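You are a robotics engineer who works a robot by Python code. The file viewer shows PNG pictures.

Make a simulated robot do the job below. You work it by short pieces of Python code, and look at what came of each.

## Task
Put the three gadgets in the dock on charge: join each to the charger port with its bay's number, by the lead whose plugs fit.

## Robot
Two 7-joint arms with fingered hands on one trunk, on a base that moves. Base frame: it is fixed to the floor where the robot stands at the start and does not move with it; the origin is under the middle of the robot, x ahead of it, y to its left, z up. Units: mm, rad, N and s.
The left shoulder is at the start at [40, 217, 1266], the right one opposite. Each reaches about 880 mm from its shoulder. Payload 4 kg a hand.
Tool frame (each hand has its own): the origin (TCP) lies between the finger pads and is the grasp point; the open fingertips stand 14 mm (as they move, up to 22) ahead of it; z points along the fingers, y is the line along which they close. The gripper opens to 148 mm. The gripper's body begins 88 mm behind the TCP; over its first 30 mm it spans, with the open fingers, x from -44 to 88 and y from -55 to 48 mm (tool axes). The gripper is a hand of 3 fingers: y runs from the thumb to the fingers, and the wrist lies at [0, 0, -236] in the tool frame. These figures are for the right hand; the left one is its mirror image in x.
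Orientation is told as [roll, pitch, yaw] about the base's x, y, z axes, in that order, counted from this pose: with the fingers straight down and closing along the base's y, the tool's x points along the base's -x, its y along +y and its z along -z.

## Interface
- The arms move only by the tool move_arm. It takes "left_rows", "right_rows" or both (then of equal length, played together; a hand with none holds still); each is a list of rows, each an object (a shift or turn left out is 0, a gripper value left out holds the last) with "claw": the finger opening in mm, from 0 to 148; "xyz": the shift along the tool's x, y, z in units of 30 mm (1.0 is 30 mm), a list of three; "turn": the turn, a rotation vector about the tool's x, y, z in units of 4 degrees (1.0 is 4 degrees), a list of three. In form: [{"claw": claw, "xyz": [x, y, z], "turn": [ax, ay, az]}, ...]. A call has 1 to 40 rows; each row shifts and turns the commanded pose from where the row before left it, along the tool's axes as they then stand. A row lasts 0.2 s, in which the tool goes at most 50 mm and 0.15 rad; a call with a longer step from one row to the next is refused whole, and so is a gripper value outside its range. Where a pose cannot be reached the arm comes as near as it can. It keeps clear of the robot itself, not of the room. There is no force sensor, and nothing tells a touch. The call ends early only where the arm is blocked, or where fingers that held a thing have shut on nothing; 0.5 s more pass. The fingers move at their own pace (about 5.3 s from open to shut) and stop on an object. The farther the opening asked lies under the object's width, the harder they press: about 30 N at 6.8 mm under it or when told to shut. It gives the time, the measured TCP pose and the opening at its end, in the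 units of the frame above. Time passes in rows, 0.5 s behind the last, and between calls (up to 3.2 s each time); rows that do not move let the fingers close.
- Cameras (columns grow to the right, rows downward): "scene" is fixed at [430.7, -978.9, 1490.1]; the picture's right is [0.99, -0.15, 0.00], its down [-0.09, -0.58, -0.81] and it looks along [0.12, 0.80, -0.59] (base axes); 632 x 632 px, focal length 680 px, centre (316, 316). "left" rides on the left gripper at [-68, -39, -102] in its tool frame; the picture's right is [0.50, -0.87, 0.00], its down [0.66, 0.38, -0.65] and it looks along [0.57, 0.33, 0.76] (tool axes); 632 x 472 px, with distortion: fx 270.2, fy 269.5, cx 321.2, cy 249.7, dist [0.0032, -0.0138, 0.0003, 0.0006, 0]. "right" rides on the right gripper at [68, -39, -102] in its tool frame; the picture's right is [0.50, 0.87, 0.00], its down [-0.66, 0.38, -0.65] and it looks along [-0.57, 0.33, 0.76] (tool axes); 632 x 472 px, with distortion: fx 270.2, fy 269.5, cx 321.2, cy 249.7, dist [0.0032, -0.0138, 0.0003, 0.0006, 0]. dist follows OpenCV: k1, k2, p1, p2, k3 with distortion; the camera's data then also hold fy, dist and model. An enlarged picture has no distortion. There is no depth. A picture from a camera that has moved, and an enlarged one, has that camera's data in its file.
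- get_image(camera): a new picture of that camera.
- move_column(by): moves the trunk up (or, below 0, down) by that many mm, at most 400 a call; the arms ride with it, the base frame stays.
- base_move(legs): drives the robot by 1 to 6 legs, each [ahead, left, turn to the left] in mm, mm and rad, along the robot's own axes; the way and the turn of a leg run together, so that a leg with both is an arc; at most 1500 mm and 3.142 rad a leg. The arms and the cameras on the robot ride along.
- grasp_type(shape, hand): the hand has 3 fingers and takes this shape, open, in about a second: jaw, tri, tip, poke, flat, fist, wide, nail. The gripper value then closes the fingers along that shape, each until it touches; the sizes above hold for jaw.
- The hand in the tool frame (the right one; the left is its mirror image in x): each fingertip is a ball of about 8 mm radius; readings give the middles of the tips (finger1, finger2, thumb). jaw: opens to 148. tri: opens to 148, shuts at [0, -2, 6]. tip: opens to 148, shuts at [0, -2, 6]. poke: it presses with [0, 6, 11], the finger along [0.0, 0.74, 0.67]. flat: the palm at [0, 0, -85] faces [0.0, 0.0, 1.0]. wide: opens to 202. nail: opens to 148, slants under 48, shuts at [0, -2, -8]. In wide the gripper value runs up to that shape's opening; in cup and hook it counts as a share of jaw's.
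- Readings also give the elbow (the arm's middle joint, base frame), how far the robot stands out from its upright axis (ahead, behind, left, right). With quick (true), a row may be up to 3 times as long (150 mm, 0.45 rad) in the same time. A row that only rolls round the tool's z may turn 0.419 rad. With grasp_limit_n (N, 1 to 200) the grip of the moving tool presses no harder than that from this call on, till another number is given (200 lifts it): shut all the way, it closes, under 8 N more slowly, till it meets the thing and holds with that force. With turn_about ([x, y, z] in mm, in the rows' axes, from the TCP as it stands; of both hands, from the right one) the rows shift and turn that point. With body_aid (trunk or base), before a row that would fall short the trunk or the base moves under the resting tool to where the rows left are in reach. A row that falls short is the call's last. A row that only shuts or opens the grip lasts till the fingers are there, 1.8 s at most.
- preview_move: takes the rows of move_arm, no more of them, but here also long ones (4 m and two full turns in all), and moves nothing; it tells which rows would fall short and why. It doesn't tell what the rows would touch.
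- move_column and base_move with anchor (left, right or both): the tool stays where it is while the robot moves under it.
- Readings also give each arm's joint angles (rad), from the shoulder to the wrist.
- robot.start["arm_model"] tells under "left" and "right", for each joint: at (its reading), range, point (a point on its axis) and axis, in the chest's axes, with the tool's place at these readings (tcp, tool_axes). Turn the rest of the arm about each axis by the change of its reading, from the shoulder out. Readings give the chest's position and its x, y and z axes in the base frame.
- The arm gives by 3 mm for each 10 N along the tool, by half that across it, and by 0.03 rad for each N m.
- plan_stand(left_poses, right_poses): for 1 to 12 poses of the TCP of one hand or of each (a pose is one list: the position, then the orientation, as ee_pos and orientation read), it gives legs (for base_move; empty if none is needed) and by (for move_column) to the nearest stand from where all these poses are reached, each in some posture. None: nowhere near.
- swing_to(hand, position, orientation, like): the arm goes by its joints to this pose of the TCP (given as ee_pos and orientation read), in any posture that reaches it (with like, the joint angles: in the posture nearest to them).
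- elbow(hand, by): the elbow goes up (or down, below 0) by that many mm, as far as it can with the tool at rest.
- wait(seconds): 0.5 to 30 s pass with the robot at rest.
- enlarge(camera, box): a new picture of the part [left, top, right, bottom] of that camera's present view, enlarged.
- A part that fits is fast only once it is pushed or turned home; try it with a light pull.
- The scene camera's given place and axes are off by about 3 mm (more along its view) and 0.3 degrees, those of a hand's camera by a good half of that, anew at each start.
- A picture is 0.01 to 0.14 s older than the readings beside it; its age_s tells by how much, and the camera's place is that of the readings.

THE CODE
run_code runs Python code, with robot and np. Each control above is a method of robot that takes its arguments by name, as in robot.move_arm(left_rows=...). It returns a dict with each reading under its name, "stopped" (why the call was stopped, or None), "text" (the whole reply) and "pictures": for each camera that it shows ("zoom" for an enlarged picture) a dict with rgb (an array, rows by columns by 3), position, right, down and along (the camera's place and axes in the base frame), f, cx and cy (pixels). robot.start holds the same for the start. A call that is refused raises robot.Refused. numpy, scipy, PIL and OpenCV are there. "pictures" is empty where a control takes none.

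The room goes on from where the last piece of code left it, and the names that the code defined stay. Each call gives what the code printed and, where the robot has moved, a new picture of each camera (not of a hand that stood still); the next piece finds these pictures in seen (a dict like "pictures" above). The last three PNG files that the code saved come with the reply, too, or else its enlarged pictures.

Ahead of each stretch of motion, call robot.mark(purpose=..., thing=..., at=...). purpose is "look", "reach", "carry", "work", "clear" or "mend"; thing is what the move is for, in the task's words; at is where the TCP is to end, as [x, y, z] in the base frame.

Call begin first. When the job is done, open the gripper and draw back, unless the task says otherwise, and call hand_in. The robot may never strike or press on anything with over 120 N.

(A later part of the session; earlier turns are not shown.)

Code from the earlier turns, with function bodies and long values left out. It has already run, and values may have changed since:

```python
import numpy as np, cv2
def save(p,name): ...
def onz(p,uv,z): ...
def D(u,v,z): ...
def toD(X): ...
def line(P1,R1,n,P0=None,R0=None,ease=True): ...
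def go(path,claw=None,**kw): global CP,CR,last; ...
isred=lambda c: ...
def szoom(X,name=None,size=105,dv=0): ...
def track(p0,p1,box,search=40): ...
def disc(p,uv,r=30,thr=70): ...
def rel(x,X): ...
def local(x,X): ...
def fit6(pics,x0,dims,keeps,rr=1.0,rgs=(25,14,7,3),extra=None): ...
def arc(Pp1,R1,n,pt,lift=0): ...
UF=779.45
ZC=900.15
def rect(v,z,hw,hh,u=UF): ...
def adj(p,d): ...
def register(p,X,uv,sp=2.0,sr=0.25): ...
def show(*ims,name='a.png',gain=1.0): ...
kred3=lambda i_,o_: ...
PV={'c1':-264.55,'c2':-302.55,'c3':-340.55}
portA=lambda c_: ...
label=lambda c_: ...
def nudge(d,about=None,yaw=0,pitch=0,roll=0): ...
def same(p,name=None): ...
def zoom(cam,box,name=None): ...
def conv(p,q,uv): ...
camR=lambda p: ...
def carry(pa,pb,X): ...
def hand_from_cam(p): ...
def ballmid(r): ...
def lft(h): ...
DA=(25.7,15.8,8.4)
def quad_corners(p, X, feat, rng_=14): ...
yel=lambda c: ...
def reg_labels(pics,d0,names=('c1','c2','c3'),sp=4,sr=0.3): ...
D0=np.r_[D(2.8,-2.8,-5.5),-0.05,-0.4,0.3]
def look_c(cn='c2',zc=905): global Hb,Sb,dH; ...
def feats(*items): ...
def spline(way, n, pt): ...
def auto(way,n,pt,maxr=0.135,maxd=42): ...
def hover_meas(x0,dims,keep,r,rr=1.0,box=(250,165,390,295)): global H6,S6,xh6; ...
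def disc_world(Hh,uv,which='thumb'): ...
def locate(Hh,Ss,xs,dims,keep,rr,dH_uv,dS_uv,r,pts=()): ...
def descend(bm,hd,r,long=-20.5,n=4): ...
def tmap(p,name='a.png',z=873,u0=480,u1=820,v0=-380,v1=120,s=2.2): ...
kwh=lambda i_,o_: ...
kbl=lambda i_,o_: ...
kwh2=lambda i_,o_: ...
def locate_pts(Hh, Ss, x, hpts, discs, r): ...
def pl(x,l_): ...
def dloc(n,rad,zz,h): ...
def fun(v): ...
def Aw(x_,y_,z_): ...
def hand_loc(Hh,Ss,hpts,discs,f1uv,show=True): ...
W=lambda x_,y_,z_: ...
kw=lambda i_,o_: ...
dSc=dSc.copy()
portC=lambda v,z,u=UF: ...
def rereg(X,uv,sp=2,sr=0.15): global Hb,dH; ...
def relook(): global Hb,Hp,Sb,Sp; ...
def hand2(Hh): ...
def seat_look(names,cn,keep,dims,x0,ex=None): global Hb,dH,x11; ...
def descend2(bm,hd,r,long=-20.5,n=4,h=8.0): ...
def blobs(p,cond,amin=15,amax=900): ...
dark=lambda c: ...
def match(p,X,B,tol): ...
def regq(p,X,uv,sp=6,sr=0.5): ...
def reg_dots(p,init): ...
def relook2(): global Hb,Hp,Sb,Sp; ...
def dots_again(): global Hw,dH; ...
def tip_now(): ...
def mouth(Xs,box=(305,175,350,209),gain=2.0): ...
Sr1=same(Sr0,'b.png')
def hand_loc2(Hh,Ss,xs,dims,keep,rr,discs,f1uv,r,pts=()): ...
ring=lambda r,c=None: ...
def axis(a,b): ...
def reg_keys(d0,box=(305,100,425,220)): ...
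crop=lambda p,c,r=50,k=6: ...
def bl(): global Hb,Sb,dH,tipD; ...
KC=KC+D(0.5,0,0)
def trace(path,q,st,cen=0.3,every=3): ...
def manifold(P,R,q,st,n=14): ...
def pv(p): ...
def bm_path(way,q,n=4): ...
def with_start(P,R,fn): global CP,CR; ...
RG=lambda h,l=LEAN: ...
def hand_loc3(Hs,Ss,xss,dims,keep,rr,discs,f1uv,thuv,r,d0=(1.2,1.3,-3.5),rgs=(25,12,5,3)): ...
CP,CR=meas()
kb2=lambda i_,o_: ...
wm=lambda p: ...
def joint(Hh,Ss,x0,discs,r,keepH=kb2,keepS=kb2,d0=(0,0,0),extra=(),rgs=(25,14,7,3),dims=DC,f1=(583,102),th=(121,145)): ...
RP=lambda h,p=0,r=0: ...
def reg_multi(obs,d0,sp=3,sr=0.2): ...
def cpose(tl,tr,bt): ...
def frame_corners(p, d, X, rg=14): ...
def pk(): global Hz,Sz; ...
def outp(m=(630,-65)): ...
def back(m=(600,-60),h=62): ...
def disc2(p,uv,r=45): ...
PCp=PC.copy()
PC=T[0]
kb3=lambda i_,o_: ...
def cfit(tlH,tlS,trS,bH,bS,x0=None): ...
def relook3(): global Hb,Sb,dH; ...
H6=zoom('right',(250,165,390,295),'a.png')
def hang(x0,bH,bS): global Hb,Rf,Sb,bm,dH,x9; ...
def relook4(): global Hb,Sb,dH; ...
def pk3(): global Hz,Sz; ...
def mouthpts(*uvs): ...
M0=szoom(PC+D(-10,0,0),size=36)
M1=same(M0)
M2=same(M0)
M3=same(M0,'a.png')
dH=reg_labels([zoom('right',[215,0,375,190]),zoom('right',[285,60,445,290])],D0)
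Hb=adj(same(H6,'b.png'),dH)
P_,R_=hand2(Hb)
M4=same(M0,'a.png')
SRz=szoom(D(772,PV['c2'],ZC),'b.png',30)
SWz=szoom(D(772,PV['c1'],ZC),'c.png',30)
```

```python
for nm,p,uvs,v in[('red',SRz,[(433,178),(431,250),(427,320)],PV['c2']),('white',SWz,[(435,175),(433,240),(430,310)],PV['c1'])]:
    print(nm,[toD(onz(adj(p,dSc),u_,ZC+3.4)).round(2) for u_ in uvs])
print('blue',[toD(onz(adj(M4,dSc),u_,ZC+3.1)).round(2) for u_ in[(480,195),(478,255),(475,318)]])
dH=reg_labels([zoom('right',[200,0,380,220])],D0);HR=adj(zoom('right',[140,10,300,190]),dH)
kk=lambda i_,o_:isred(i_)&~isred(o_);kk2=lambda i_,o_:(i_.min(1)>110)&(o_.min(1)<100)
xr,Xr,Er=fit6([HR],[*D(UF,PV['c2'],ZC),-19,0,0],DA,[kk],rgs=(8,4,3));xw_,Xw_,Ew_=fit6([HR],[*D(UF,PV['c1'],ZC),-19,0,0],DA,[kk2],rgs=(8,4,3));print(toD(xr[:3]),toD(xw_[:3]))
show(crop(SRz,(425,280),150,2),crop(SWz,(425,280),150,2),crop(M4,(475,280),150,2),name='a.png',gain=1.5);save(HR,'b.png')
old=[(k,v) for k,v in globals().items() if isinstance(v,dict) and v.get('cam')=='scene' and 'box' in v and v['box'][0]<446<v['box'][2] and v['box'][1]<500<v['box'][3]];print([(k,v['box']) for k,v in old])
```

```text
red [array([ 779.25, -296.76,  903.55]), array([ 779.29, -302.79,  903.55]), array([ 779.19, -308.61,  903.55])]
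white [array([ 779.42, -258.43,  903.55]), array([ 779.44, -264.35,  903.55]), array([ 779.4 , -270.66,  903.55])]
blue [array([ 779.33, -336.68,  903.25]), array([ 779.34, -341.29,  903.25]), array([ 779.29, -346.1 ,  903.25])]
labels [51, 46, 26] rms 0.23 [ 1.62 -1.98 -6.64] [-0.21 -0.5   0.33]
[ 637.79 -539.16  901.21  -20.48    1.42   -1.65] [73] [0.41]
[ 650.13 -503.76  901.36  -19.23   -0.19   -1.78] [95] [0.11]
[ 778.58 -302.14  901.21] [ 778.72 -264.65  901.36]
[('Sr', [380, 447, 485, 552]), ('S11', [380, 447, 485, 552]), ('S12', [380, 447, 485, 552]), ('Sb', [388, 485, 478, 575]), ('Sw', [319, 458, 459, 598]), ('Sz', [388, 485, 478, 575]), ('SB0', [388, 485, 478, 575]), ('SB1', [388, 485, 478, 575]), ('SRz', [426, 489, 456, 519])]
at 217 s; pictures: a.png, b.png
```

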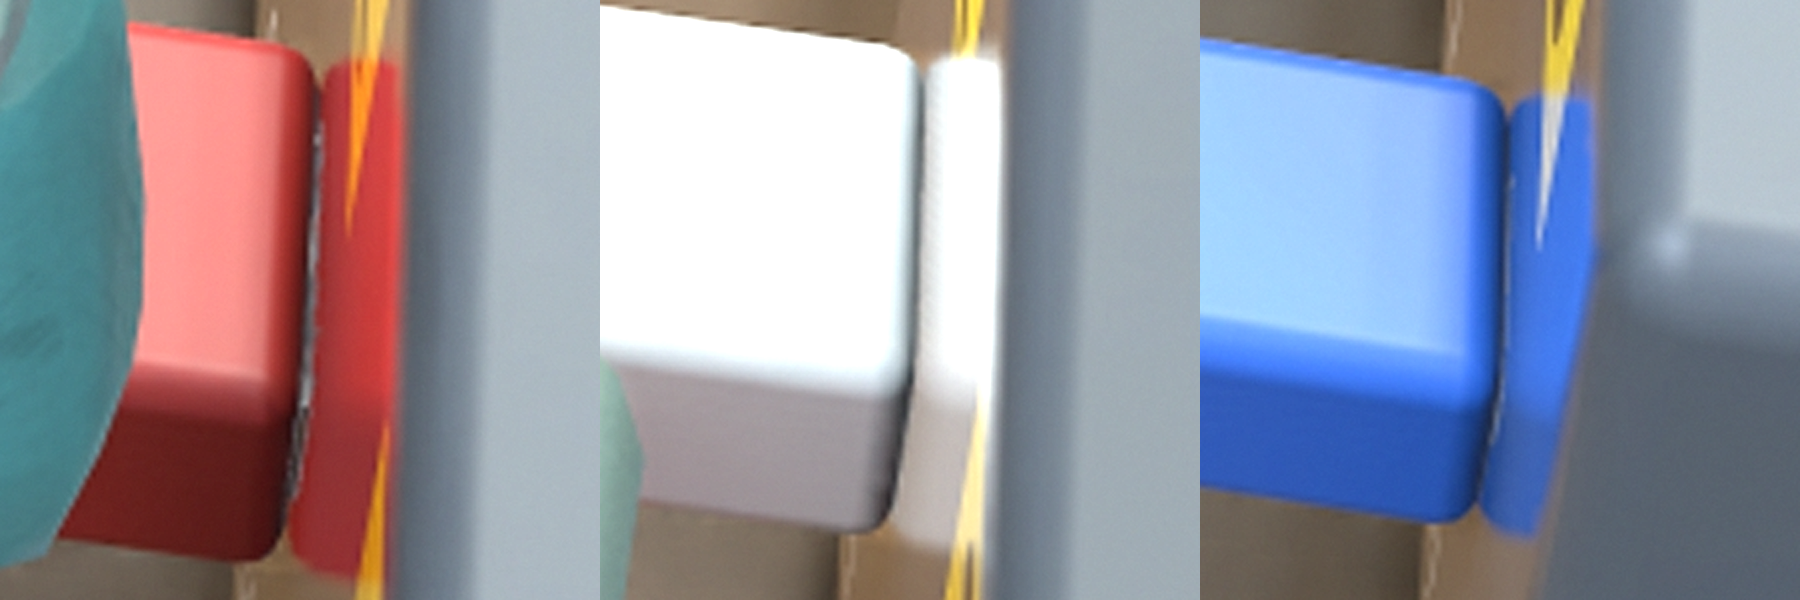

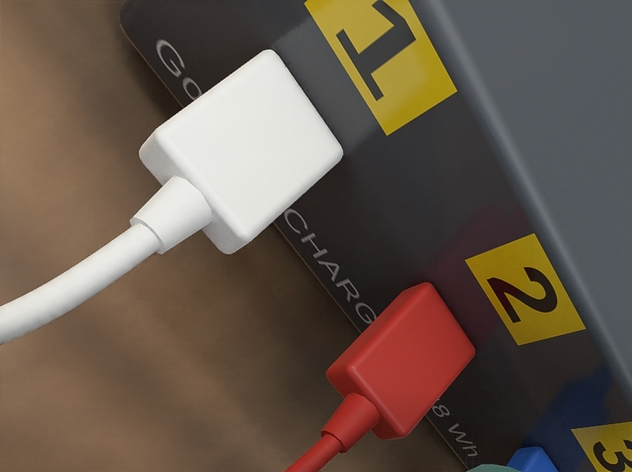

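```python
P1=CP+D(-140,0,170);path=line(P1,CR,10);print(pv(path));assert 'every row' in pv(path)
robot.mark(purpose='clear',thing='the dock and its leads',at=P1.tolist())
go(path,claw=[18,18,22,30,38,46,54,62,70,70])
Z1=zoom('scene',[395,300,505,440],'a.png');Z2=zoom('scene',[395,440,505,560],'b.png');Z3=zoom('scene',[200,280,632,600],'c.png')
```

```text
every row is in reach
t 219.7 stopped None | meas-cmd (U,V,z) [-0.81 -1.58  1.89] rot deg [ 0.26  0.2  -0.25] | open 68.8 tips [[36.9, 21.0, 6.0], [-36.4, 22.0, 5.9], [-0.5, -41.8, 5.6]] q [-0.155, 2.077, -2.283, 1.976, -0.473, -1.744, -0.932] trunk [-433.0, 72.0]
at 220 s; pictures: scene, right, a.png, b.png, c.png
```

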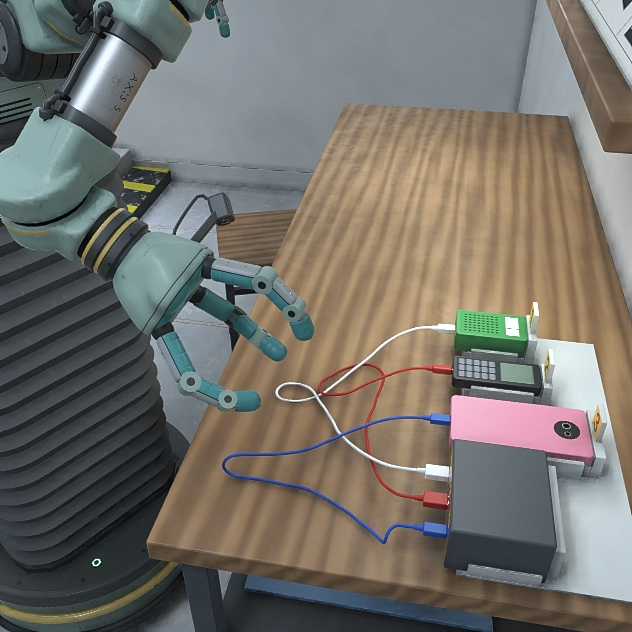

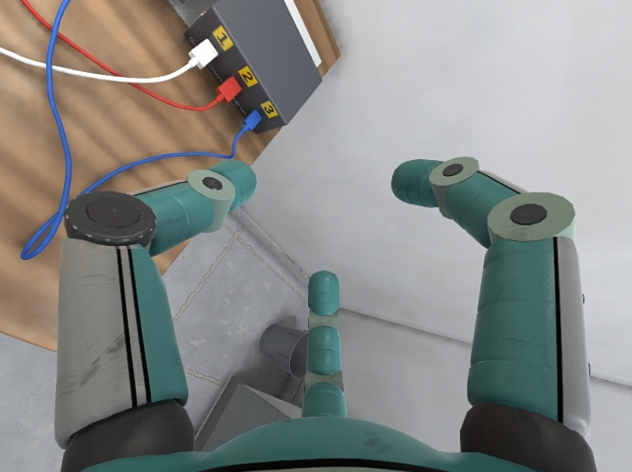

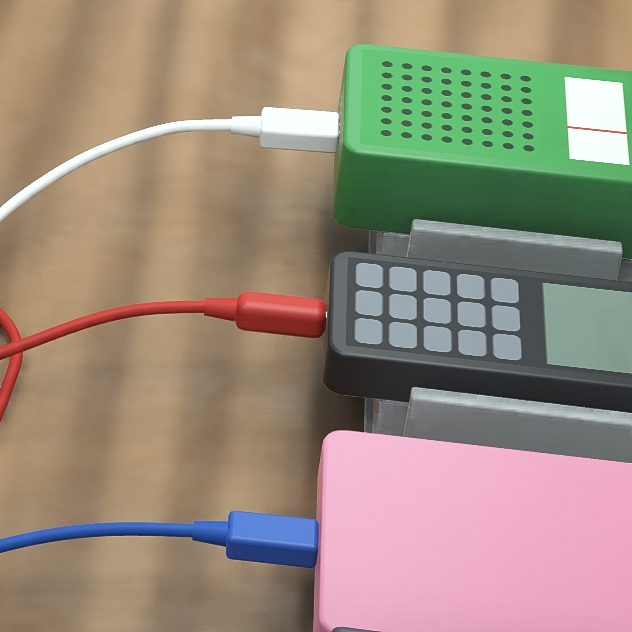

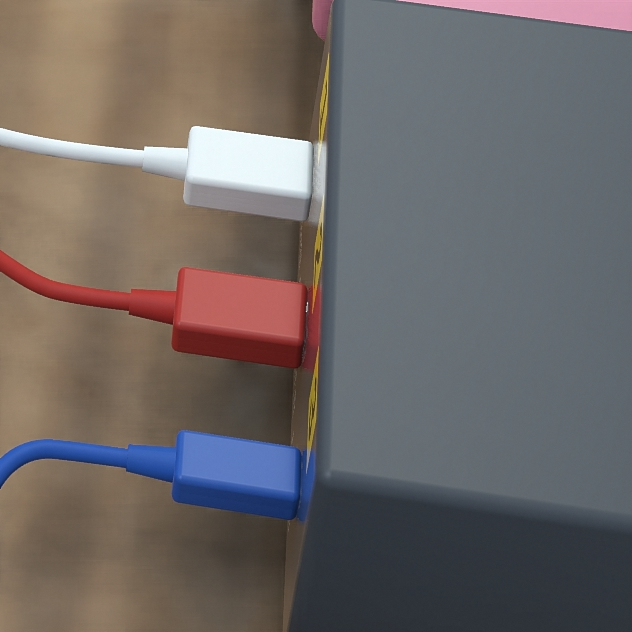

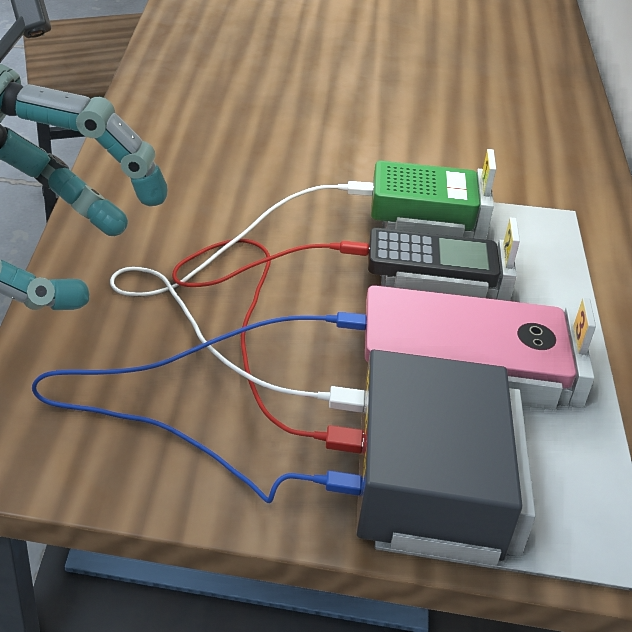

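```python
zs=[szoom(X,size=24) for X in(D(772,-0.4,909),KC+D(-7,0,0),PCp+D(-7,0,0))];show(*[z['rgb'][100:520,100:560] for z in zs])
Sr2=same(Sr1);print('white small plug',track(Sr1,Sr2,[290,280,385,360],10),'radio',track(Sr1,Sr2,[440,200,620,350],10))
```

```text
white small plug [-0.4  -0.03  1.  ] radio [-0.13  0.09  0.99]
at 220 s; pictures: a.png
```

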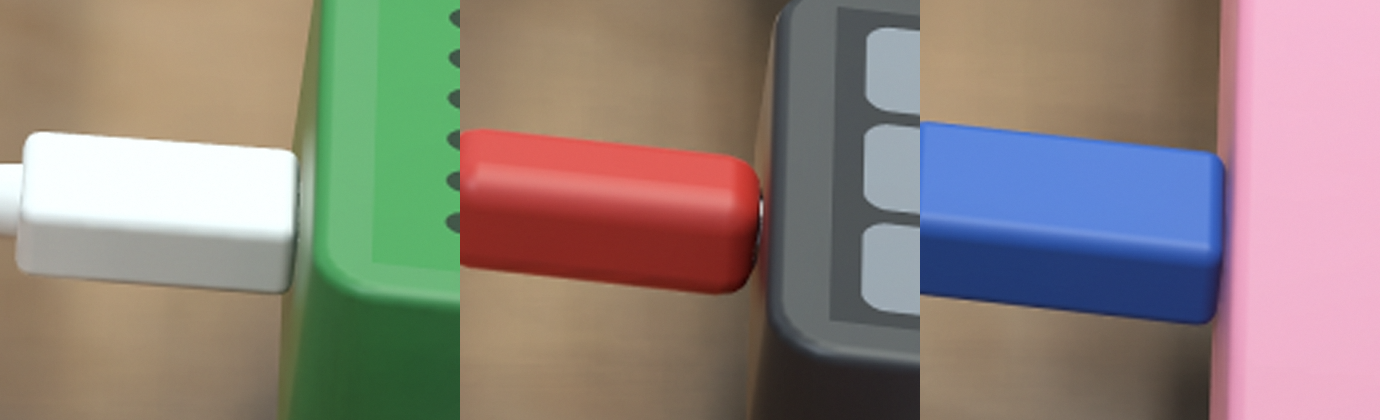

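Request:
hand_in()

```text
Handed in.
```

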